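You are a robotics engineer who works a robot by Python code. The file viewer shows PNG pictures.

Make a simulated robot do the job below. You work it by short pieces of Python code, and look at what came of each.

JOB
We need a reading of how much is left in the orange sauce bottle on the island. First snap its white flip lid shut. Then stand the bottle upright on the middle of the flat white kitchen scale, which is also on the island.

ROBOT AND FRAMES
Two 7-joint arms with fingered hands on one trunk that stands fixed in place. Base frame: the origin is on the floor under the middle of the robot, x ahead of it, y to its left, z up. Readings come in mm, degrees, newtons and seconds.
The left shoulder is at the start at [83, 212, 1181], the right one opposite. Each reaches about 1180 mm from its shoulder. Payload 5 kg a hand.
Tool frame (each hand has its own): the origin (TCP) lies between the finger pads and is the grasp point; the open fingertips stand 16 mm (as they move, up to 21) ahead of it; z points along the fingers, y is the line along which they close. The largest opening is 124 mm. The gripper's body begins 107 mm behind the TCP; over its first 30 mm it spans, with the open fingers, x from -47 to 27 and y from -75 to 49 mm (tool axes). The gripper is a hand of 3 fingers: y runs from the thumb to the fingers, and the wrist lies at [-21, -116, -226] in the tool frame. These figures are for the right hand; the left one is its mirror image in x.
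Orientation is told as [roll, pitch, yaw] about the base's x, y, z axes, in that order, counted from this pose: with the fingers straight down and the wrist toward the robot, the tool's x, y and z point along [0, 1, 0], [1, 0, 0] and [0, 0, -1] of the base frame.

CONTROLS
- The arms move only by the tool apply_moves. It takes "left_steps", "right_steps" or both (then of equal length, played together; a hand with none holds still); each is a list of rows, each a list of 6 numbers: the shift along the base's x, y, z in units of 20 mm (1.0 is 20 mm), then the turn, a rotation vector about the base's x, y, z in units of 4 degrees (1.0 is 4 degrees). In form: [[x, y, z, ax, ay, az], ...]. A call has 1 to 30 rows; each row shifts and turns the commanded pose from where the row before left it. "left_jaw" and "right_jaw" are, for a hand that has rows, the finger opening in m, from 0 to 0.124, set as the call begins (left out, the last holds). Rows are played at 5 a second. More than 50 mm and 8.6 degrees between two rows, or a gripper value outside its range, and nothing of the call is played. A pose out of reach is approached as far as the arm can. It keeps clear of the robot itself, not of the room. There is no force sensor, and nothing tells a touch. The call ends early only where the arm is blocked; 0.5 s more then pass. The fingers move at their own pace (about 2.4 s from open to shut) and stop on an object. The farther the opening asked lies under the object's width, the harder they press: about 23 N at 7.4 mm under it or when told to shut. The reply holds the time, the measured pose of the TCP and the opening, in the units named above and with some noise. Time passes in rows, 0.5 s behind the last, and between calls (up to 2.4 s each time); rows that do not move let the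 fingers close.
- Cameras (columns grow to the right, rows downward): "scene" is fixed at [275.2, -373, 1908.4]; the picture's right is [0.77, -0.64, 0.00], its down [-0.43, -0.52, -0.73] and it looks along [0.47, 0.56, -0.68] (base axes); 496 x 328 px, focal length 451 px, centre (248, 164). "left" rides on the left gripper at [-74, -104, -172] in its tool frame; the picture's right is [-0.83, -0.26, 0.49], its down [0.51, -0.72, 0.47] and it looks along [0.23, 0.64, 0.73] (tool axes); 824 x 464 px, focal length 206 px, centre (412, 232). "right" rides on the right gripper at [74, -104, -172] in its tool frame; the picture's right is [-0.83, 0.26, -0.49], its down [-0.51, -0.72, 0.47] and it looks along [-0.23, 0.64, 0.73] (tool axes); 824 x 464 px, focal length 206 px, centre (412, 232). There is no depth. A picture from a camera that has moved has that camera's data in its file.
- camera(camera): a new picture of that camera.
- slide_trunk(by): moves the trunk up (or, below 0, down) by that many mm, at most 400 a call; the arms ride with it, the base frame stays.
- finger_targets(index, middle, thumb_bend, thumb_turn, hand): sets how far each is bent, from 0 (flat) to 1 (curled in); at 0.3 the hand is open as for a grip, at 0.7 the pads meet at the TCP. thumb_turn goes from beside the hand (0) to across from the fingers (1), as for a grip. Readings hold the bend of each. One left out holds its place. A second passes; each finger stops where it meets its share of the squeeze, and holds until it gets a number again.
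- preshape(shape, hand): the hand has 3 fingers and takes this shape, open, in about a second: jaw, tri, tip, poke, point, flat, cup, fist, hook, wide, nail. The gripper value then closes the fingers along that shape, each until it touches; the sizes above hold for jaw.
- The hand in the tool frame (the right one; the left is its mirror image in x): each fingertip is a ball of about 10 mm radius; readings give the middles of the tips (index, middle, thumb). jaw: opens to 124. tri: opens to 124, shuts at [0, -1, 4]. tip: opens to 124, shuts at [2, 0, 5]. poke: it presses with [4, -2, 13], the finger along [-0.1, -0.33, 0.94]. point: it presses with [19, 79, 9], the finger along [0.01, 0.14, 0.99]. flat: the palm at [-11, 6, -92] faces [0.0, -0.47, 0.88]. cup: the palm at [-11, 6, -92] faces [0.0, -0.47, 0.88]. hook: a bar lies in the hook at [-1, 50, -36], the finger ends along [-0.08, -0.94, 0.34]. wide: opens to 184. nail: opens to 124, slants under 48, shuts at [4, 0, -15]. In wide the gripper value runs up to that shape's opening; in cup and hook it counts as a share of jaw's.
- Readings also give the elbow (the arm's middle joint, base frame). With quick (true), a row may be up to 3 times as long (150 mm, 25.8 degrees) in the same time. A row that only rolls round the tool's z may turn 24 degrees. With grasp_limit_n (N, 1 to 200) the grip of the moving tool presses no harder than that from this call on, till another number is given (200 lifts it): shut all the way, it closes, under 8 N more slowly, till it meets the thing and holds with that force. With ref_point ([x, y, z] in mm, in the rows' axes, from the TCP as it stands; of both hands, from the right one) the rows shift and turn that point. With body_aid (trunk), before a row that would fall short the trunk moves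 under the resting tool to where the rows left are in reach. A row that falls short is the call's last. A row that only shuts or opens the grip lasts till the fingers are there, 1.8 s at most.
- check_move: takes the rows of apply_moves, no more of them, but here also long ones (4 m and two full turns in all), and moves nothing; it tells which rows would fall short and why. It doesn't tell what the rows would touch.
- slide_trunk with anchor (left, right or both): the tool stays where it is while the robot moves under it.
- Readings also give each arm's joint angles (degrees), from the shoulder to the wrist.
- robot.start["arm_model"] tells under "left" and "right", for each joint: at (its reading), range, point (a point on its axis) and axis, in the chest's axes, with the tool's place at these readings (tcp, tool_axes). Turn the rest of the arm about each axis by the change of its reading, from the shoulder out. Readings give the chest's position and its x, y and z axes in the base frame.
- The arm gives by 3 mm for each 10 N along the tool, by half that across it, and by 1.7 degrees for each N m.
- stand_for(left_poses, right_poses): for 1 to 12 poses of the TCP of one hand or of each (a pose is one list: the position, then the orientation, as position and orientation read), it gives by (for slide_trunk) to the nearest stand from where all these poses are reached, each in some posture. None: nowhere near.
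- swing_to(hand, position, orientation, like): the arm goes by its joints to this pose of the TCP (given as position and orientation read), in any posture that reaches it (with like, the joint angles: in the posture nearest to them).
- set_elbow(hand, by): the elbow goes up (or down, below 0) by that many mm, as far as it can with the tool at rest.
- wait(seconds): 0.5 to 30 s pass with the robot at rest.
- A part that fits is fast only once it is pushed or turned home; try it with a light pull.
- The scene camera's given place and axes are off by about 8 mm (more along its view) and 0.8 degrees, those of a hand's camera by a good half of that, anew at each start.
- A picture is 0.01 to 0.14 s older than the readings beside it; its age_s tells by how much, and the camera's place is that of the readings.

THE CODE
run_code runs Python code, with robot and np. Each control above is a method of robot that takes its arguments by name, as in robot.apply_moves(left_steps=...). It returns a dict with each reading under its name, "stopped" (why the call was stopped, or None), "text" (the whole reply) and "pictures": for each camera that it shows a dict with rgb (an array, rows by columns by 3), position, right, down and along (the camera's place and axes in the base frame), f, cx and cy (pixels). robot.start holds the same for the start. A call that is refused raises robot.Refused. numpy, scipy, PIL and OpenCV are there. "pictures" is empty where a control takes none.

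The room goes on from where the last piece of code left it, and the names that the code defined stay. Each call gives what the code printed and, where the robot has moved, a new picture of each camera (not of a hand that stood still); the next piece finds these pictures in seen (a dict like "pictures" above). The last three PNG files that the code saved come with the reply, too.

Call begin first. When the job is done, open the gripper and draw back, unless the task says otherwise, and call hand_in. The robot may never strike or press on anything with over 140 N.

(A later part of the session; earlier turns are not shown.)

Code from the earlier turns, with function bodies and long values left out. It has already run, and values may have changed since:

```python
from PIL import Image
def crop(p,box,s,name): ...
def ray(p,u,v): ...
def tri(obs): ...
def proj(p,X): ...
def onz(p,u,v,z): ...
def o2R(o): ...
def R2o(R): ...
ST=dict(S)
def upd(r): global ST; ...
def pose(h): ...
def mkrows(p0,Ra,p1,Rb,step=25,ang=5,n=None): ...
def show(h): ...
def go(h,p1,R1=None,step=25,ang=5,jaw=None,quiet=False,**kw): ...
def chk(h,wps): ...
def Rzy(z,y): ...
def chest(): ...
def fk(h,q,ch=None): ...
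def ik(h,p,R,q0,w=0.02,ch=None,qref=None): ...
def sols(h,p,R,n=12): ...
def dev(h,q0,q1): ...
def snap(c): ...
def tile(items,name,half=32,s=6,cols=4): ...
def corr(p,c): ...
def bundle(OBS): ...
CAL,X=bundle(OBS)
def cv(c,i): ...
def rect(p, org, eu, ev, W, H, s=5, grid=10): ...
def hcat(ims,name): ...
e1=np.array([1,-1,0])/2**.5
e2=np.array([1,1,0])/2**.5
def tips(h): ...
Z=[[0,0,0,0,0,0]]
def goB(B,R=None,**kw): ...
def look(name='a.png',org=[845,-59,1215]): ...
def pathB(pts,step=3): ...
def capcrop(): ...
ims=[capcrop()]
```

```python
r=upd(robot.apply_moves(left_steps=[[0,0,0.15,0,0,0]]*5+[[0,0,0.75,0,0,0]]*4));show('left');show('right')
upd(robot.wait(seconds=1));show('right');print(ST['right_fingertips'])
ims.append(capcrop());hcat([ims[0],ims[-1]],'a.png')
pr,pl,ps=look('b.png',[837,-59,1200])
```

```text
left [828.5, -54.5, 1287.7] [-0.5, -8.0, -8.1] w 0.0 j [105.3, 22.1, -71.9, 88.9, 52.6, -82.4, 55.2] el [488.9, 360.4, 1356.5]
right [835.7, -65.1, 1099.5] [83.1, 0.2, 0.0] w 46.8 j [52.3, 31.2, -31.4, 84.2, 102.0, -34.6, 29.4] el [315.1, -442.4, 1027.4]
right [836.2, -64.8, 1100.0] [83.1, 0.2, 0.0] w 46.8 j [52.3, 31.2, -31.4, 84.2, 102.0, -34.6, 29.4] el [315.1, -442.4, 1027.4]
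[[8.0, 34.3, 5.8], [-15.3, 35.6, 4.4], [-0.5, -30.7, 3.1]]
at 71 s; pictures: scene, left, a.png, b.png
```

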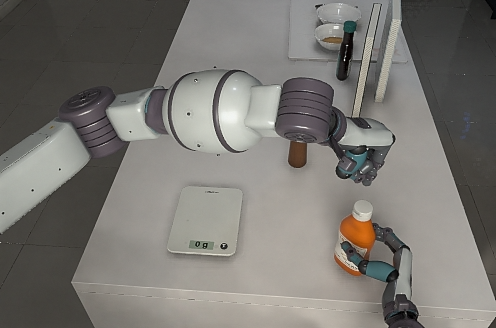

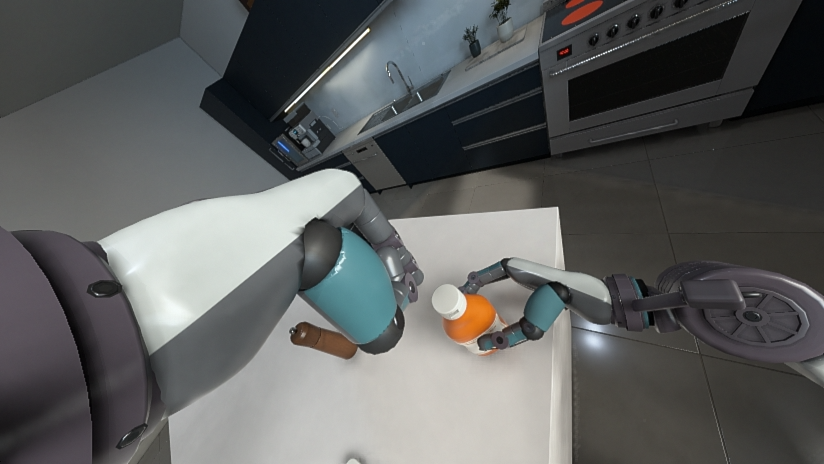

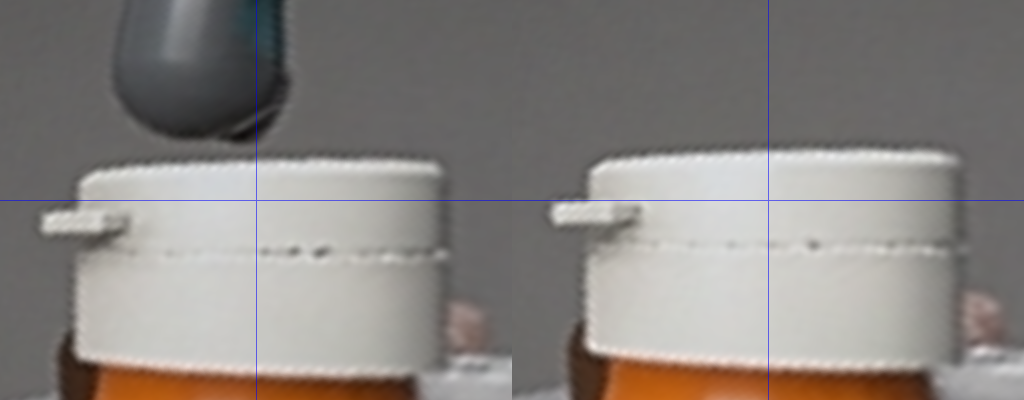

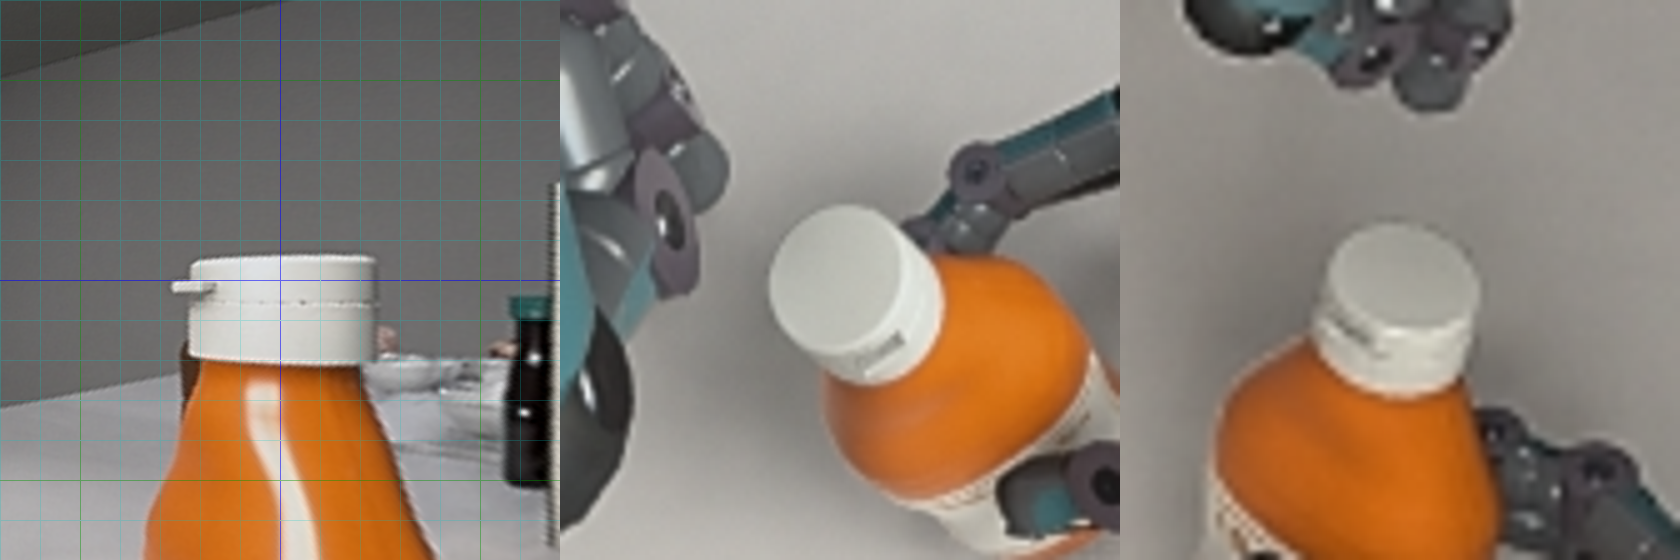

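```python
go('left',[820,20,1360],o2R([0,-10,-8]))
go('left',[740,450,1330],o2R([-20,-25,0]))
r=upd(robot.apply_moves(right_steps=Z*5,right_jaw=0.0,grasp_limit_n=15));show('right');print(ST['right_fingertips'])
pr0=corr(robot.camera(camera='right')['pictures']['right'],CAL['right']);pose0=pose('right')
r=upd(robot.apply_moves(right_steps=[[0,0,0.15,0,0,0]]*4+[[0,0,0.4,0,0,0]]*6));upd(robot.wait(seconds=0.5));show('right');print(ST['right_fingertips'])
pr1=corr(robot.camera(camera='right')['pictures']['right'],CAL['right'])
hcat([Image.fromarray(p['rgb']).crop((300,190,520,360)).resize((770,595),Image.BICUBIC) for p in(pr0,pr1)],'a.png')
```

```text
left [820.3, 17.5, 1358.8] [0.2, -9.9, -7.9] w 0.0 j [109.3, 28.7, -68.6, 92.0, 56.7, -84.5, 50.7] el [467.8, 412.9, 1385.4]
left [739.0, 449.1, 1330.8] [-20.1, -25.2, -0.2] w 0.0 j [87.2, 80.1, -54.1, 103.6, 84.8, -43.6, 26.9] el [145.1, 677.7, 1327.3]
right [836.2, -64.8, 1099.6] [83.0, 0.0, -0.1] w 45.9 j [52.9, 31.9, -32.4, 84.5, 102.7, -33.8, 29.4] el [313.7, -447.2, 1028.0]
[[7.9, 34.7, 3.7], [-15.5, 34.5, 5.2], [1.1, -30.4, 3.7]]
right [834.2, -64.4, 1158.6] [83.0, 0.2, -0.1] w 44.9 j [56.8, 34.4, -33.9, 88.3, 98.6, -33.8, 39.0] el [327.5, -464.7, 1053.7]
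[[7.5, 35.0, 4.1], [-15.5, 34.5, 5.2], [0.2, -30.3, 2.7]]
at 81 s; pictures: scene, right, left, a.png
```

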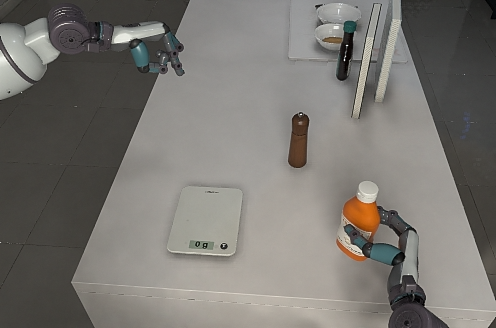

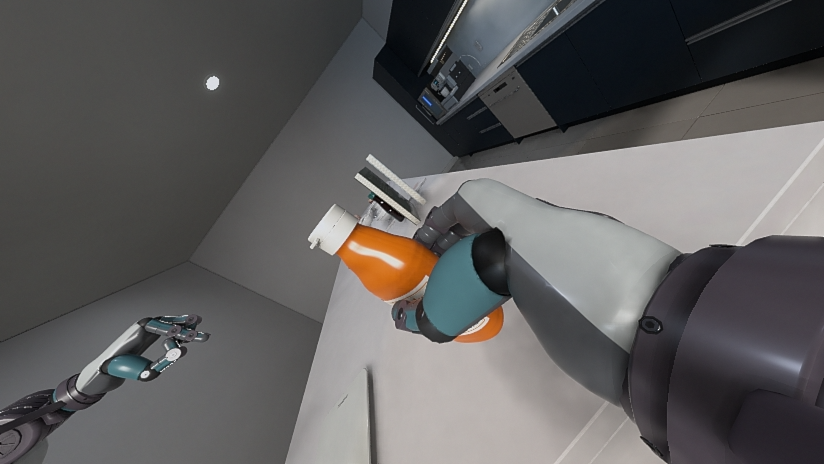

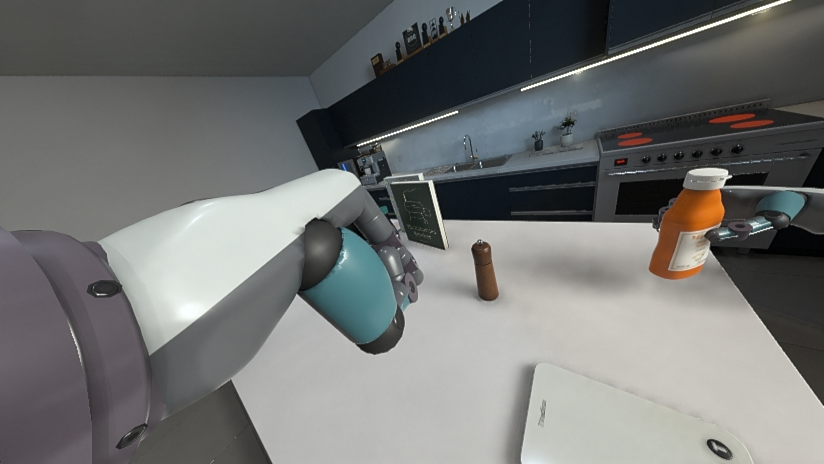

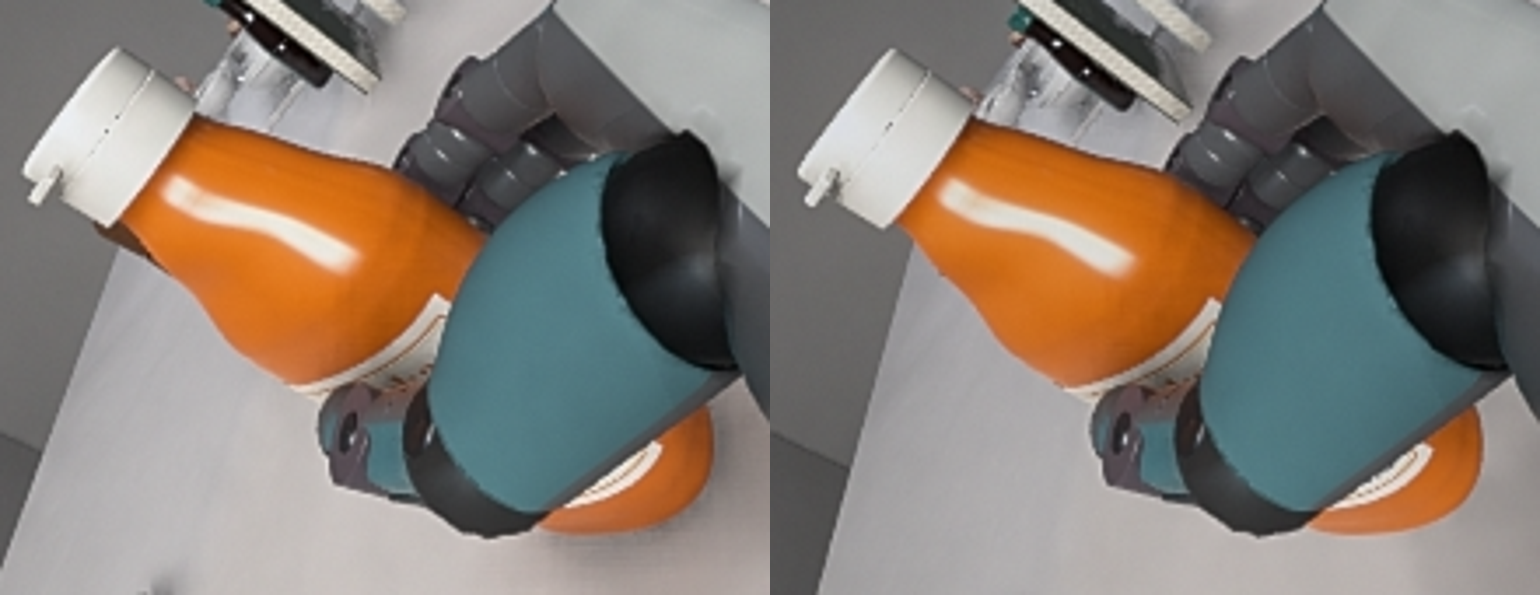

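```python
Rh=pose0[1]
chk('right',[([653.2,258.2,1165],Rh),([653.2,258.2,1118],Rh),([653.2,140,1135],Rh)])
go('left',[700,560,1260],o2R([-25,-15,-10]))
go('right',[653.2,258.2,1165],Rh,step=14);upd(robot.wait(seconds=0.5));show('right')
```

```text
every row is in reach
right fingertips at the last pose, as now bent (base frame): [[690.0, 144.0, 1142.0], [690.0, 143.0, 1120.0], [625.0, 143.0, 1135.0]]
left [702.2, 561.1, 1259.8] [-25.1, -14.6, -9.8] w 0.0 j [80.2, 82.0, -51.7, 85.6, 117.8, -55.3, -9.1] el [130.0, 682.2, 1322.0]
right [655.3, 257.5, 1162.6] [83.0, 0.2, -0.1] w 43.3 j [45.5, 9.1, -41.1, 110.2, 30.5, -40.2, 87.1] el [296.9, -264.5, 945.1]
right [654.1, 258.5, 1162.8] [83.0, 0.2, -0.1] w 43.3 j [45.5, 9.1, -41.2, 110.2, 30.5, -40.2, 87.1] el [296.9, -264.5, 945.1]
at 89 s; pictures: scene, right, left
```

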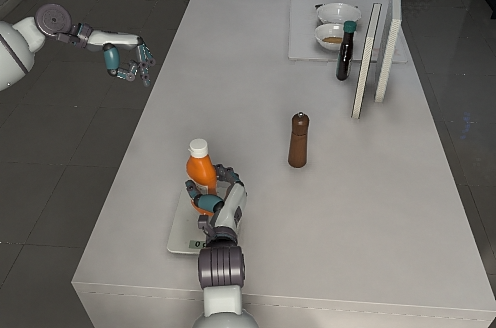

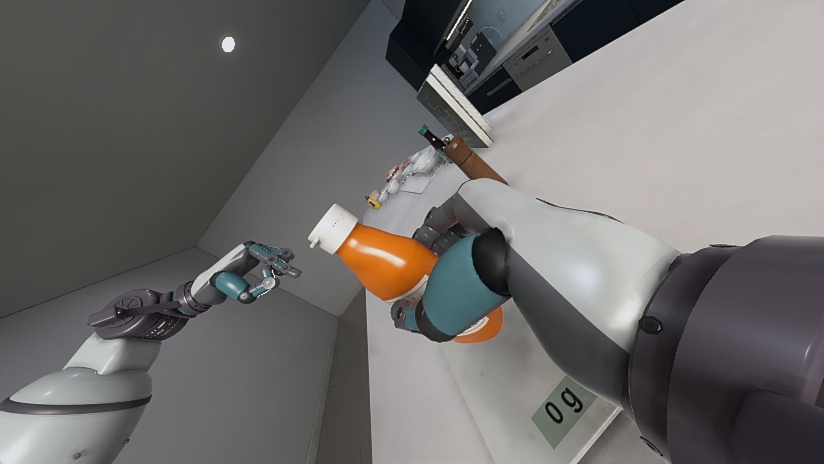

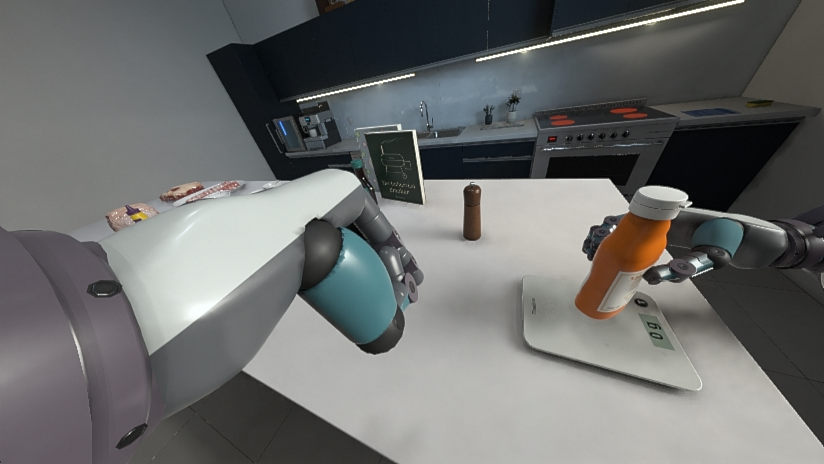

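```python
def disp():
    pr=corr(robot.camera(camera='right')['pictures']['right'],CAL['right']);pl=corr(robot.camera(camera='left')['pictures']['left'],CAL['left'])
    a=rect(pr,[594,203,1019.5],e1,e2,90,45,4,grid=300);b=rect(pl,[594,203,1019.5],e1,e2,90,45,4,grid=300)
    u,v=proj(pl,[654,263,1025]);c=Image.fromarray(pl['rgb']).crop((int(u-45),int(v-30),int(u+45),int(v+30))).resize((360,240),Image.BICUBIC)
    o=Image.new('RGB',(360,600));o.paste(a,(0,0));o.paste(b,(0,180));o.paste(c,(0,360));return o
go('right',[653.2,258.2,1130],Rh,step=6);upd(robot.wait(seconds=0.5));show('right')
ims=[disp()]
for i in range(2):
    upd(robot.apply_moves(right_steps=[[0,0,-0.075,0,0,0]]*2+Z));show('right');ims.append(disp())
hcat(ims,'a.png')
```

```text
right [654.1, 258.7, 1131.1] [82.7, -0.2, 0.1] w 43.6 j [43.9, 10.2, -42.4, 108.7, 30.3, -36.6, 85.8] el [287.5, -269.8, 940.3]
right [654.0, 258.7, 1131.2] [82.7, -0.2, 0.1] w 43.6 j [43.9, 10.2, -42.4, 108.8, 30.3, -36.6, 85.8] el [287.5, -269.8, 940.3]
right [653.8, 258.6, 1127.4] [82.7, -0.2, 0.1] w 43.6 j [43.7, 10.3, -42.5, 108.5, 30.4, -36.2, 85.6] el [285.4, -270.9, 938.6]
right [654.2, 258.1, 1125.3] [82.7, -0.2, 0.1] w 43.6 j [43.7, 10.3, -42.6, 108.4, 30.5, -36.0, 85.5] el [283.1, -276.6, 936.7]
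at 93 s; pictures: scene, right, a.png
```

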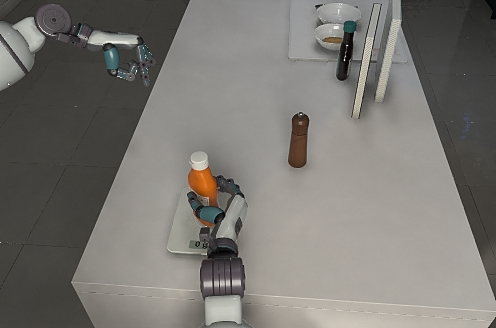

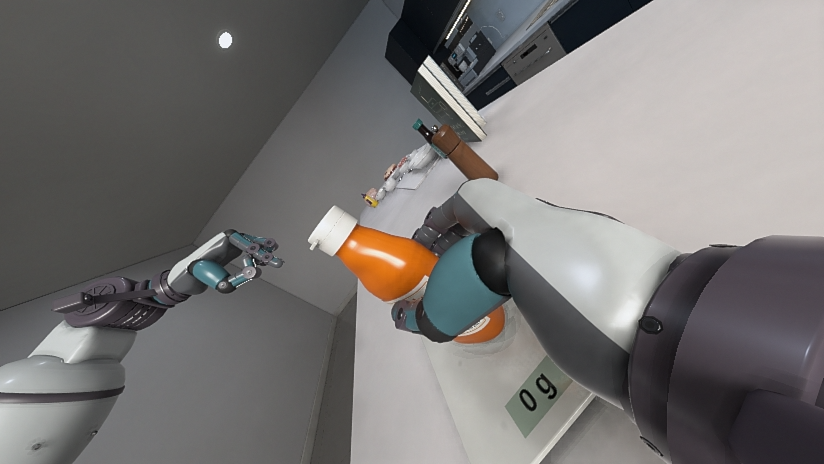

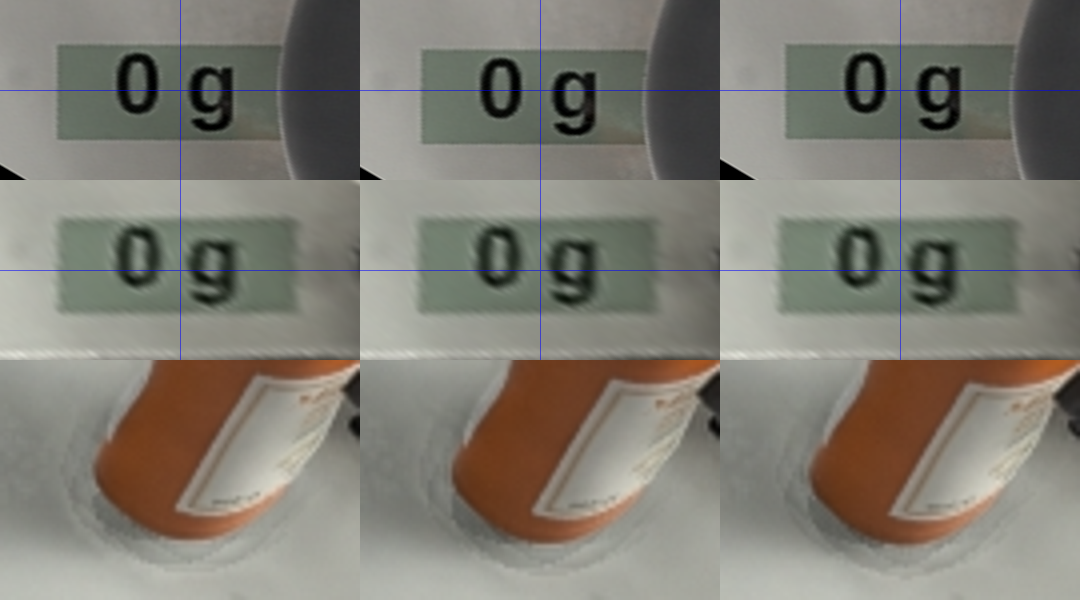

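```python
def dark(im):
    a=np.array(im.crop((60,50,275,135)).convert('L'),float);return int((a<0.5*np.median(a)).sum())
base=dark(ims[-1]);ims=[];print(base)
for i in range(4):
    upd(robot.apply_moves(right_steps=[[0,0,-0.05,0,0,0]]*2+Z*2));show('right');ims.append(disp());print(dark(ims[-1]))
    if abs(dark(ims[-1])-base)>0.2*base:break
hcat(ims,'a.png')
```

```text
2813
right [655.0, 258.8, 1122.9] [82.7, -0.2, 0.1] w 43.6 j [43.6, 10.4, -42.6, 108.1, 30.6, -35.7, 85.3] el [283.1, -276.6, 936.7]
2768
right [654.8, 258.3, 1121.6] [82.7, -0.2, 0.1] w 43.6 j [43.5, 10.3, -42.7, 107.9, 30.5, -35.4, 85.2] el [284.3, -275.5, 936.2]
2821
right [655.3, 257.7, 1118.8] [82.7, -0.2, 0.1] w 43.6 j [43.3, 10.5, -42.7, 108.0, 30.6, -35.2, 85.1] el [280.7, -273.3, 937.4]
2437
right [654.3, 258.3, 1119.3] [82.8, -0.3, 0.1] w 44.3 j [43.3, 10.5, -42.8, 107.8, 30.7, -34.9, 85.0] el [280.7, -273.3, 937.4]
4042
at 97 s; pictures: scene, right, a.png
```

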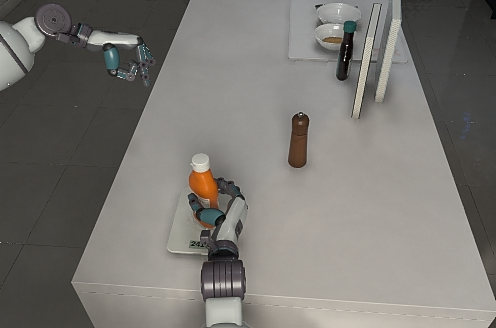

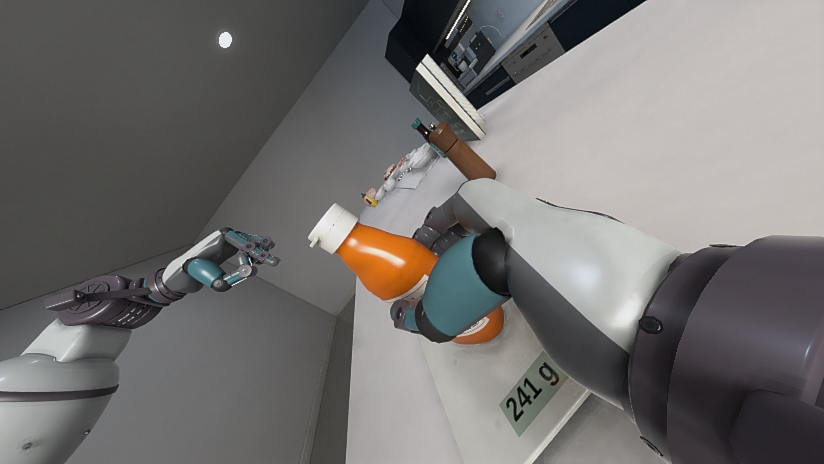

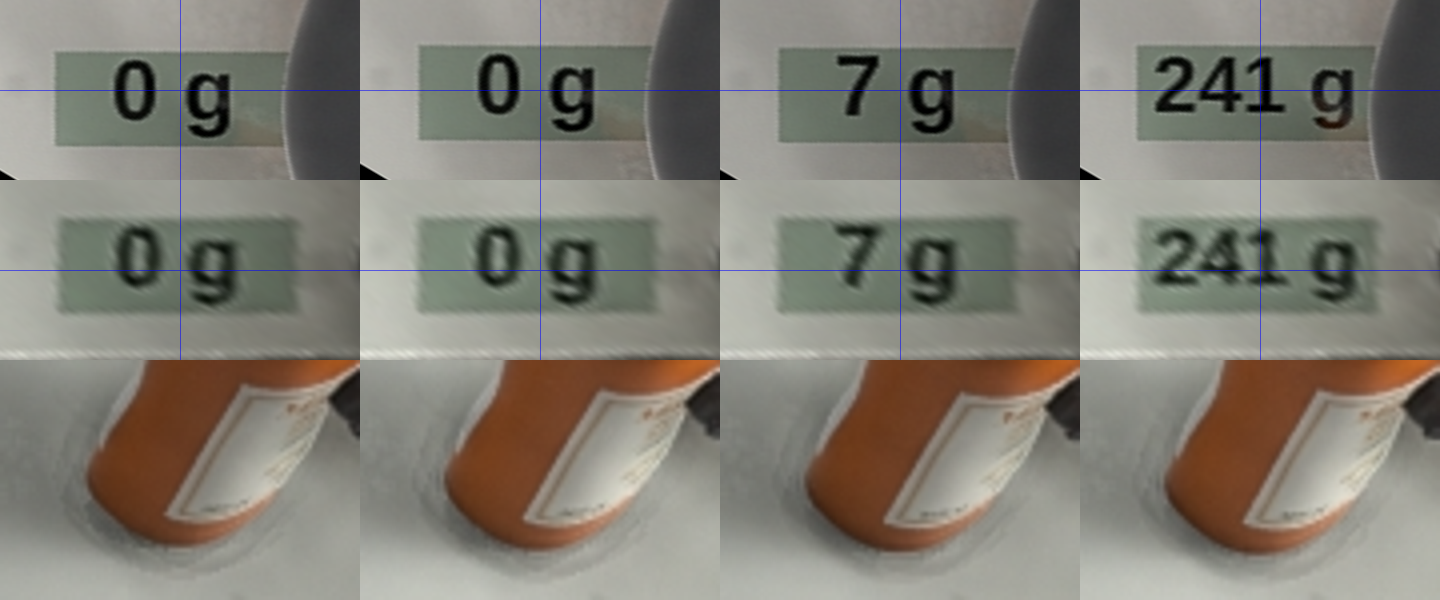

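```python
upd(robot.apply_moves(right_steps=Z*5,right_jaw=0.062));show('right');ims=[disp()]
upd(robot.apply_moves(right_steps=Z*8,right_jaw=0.124));show('right');upd(robot.wait(seconds=0.5));ims.append(disp());print(tips('right').round(1))
hcat(ims,'a.png')
```

```text
right [653.8, 257.8, 1117.0] [82.8, -0.2, 0.1] w 62.7 j [43.2, 10.5, -42.8, 107.8, 30.6, -34.9, 85.0] el [281.5, -273.2, 935.5]
right [653.8, 257.8, 1117.1] [82.8, -0.2, 0.1] w 121.9 j [43.2, 10.5, -42.8, 107.8, 30.6, -34.9, 85.0] el [281.5, -273.2, 935.5]
[[ 724.   263.1 1124.7]
 [ 726.2  259.5 1100.4]
 [ 580.6  259.3 1117. ]]
at 103 s; pictures: scene, right, a.png
```

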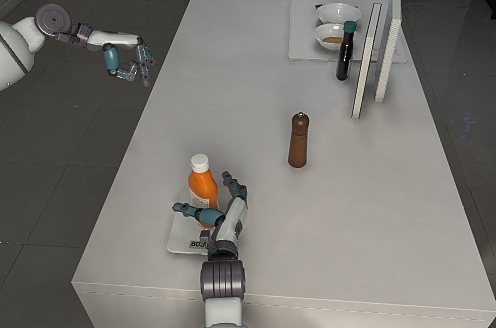

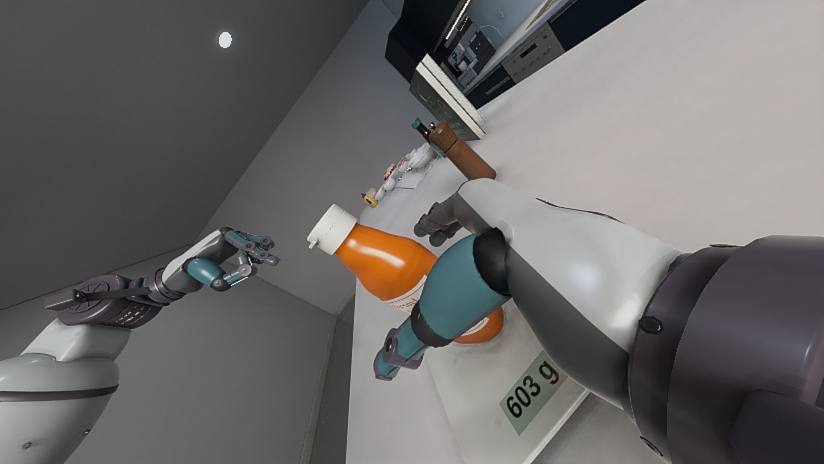

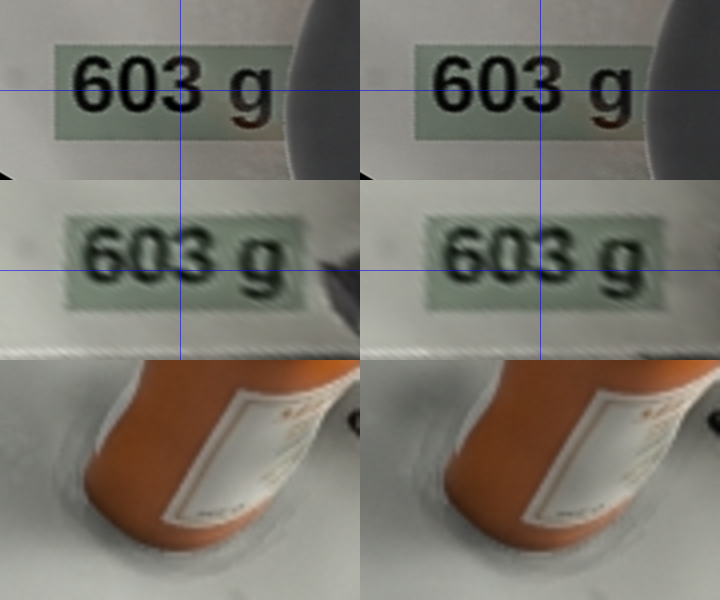

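```python
prc=corr(robot.camera(camera='right')['pictures']['right'],CAL['right'])
go('right',[654,140,1135],Rh,step=10)
go('right',[670,-100,1220],Rh)
go('left',[720,480,1400],o2R([-10,-8,0]))
go('left',[758,337,1390],o2R([0,0,0]));upd(robot.wait(seconds=1))
pl=corr(robot.camera(camera='left')['pictures']['left'],CAL['left']);print(pl['position'])
ps=corr(robot.camera(camera='scene')['pictures']['scene'],CAL['scene'])
hcat([rect(pl,[654.5,263.5,1019.5],e1,e2,220,280,3),rect(ps,[654.5,263.5,1019.5],e1,e2,220,280,3)],'a.png')
hcat([rect(prc,[654.5,263.5,1220],[1,0,0],[0,0,1],70,50,10,grid=50)],'b.png')
```

```text
right [655.4, 140.9, 1135.8] [83.0, 0.1, -0.3] w 121.9 j [43.6, 24.3, -39.4, 115.0, 41.8, -33.1, 84.9] el [269.2, -387.4, 960.8]
right [668.6, -102.2, 1220.6] [82.9, -0.1, -0.5] w 121.9 j [47.9, 55.5, -33.2, 117.2, 90.0, -24.0, 62.5] el [215.6, -594.3, 1115.8]
left [722.2, 478.6, 1398.1] [-10.0, -8.5, -0.1] w 0.0 j [100.6, 70.1, -52.1, 93.7, 81.6, -78.2, 24.1] el [222.7, 652.6, 1350.9]
left [755.0, 338.6, 1392.2] [-0.2, 0.4, -0.2] w 0.0 j [108.6, 53.9, -60.1, 93.4, 71.7, -92.9, 33.9] el [338.7, 578.8, 1382.4]
[ 655.07540445  267.66407112 1561.58139725]
at 115 s; pictures: scene, right, left, a.png, b.png
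```

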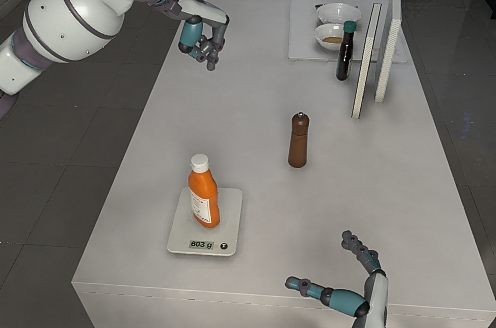

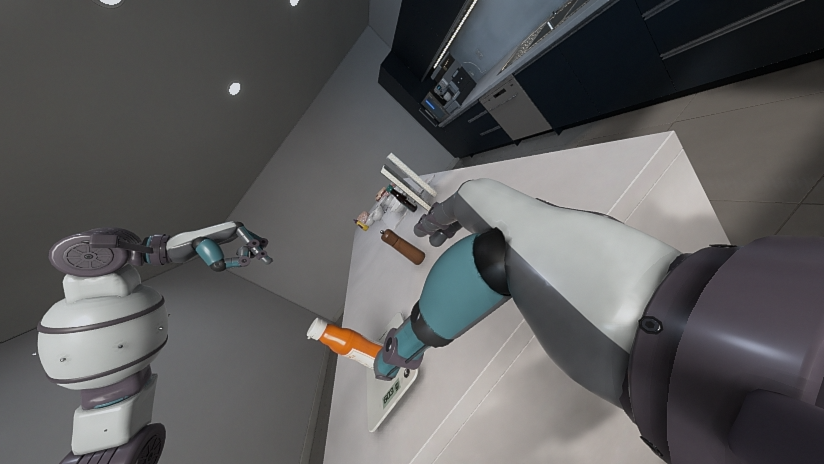

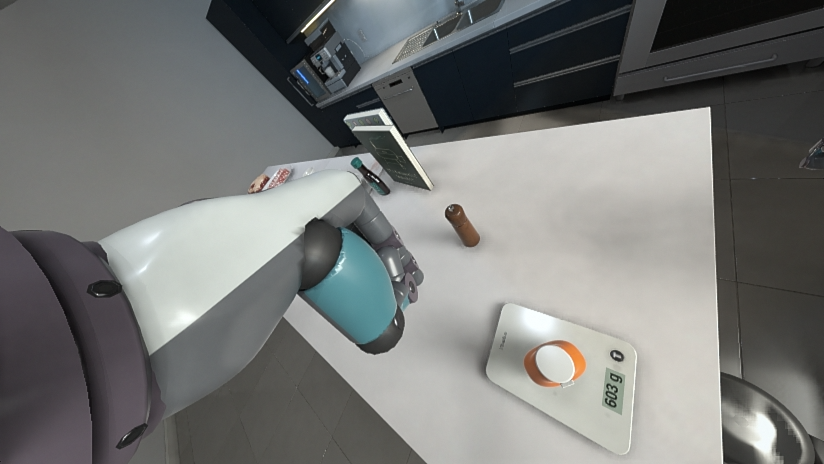

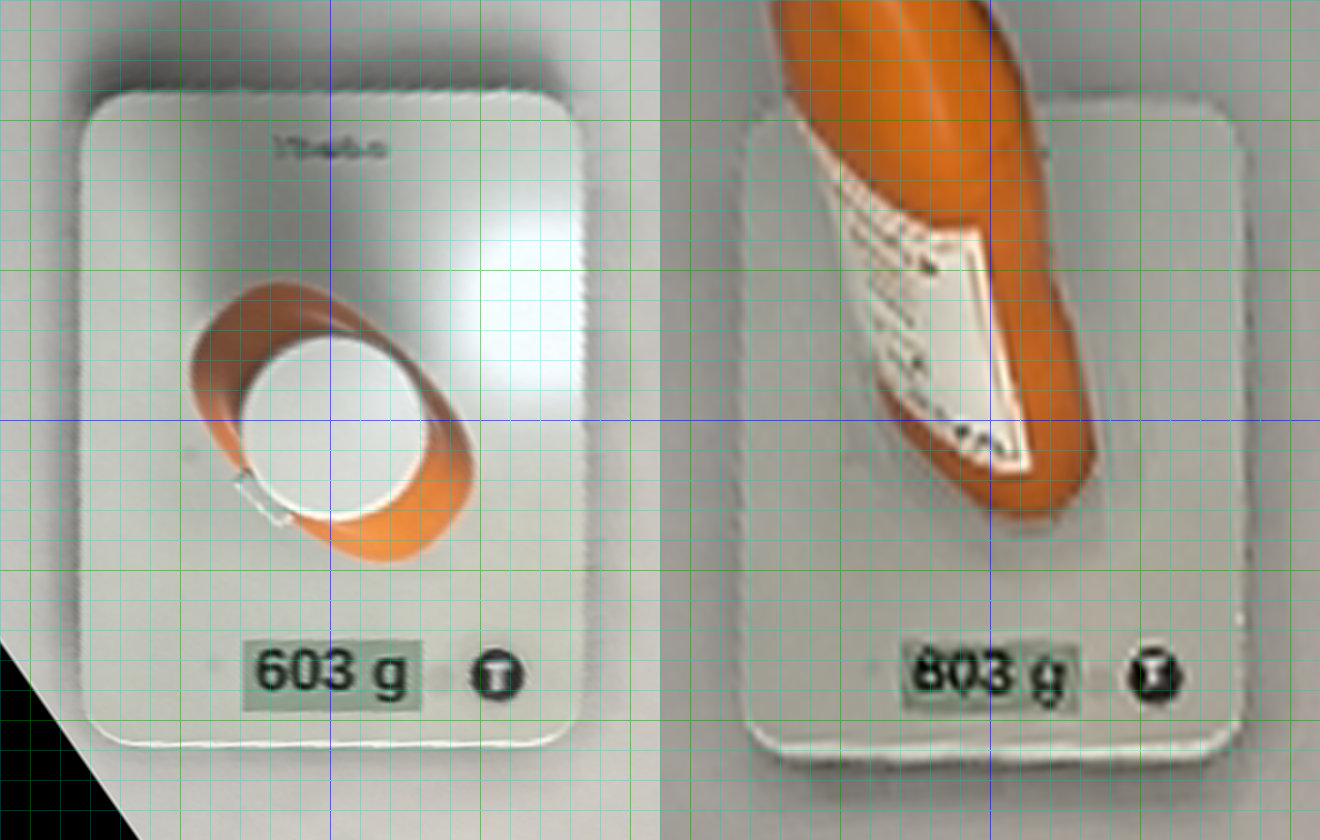

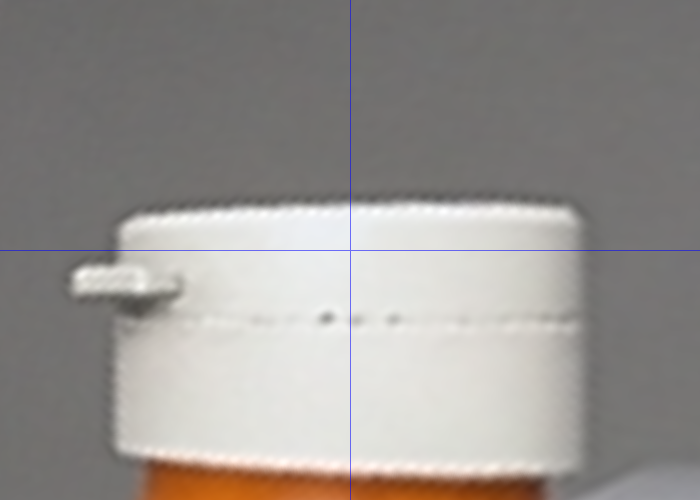

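```python
go('left',[680,520,1400],o2R([-20,-15,0]))
upd(robot.preshape(shape='jaw',hand='left'))
go('right',[660,-220,1270],Rh)
upd(robot.wait(seconds=2));show('left');show('right')
```

```text
left [680.5, 519.1, 1398.4] [-19.9, -15.2, 0.2] w 0.0 j [95.6, 81.7, -50.6, 96.7, 95.7, -64.3, 19.6] el [136.6, 680.2, 1346.4]
right [659.3, -217.8, 1267.5] [83.3, -0.2, 0.0] w 121.9 j [39.9, 62.5, -17.3, 113.7, 115.2, -32.2, 43.3] el [161.1, -630.7, 1146.6]
left [679.7, 520.0, 1398.4] [-19.9, -15.2, 0.2] w 117.7 j [95.5, 81.7, -50.7, 96.7, 95.7, -64.3, 19.7] el [133.9, 680.2, 1346.8]
right [660.3, -217.1, 1269.9] [83.3, -0.2, 0.0] w 121.9 j [39.9, 62.4, -17.3, 113.7, 115.2, -32.2, 43.3] el [161.1, -630.7, 1146.6]
at 123 s; pictures: scene, right, left
```

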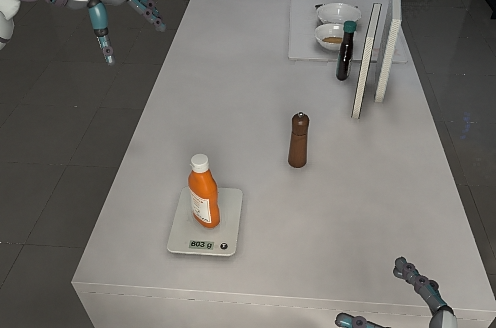

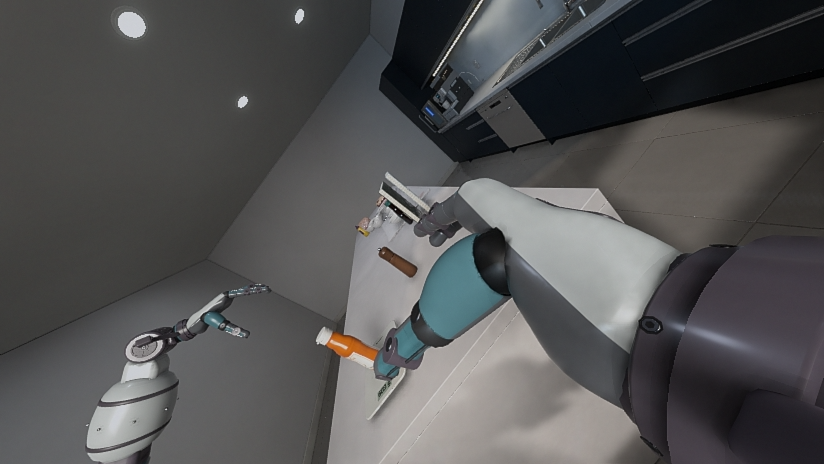

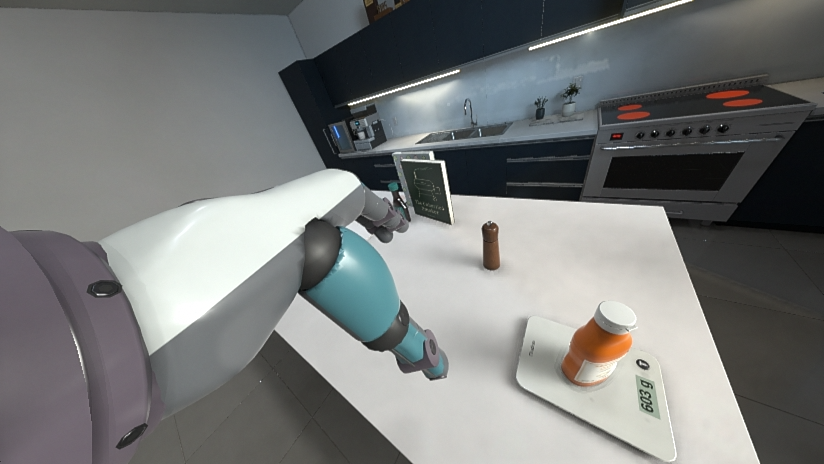

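Request:
hand_in()

```text
Handed in.
```

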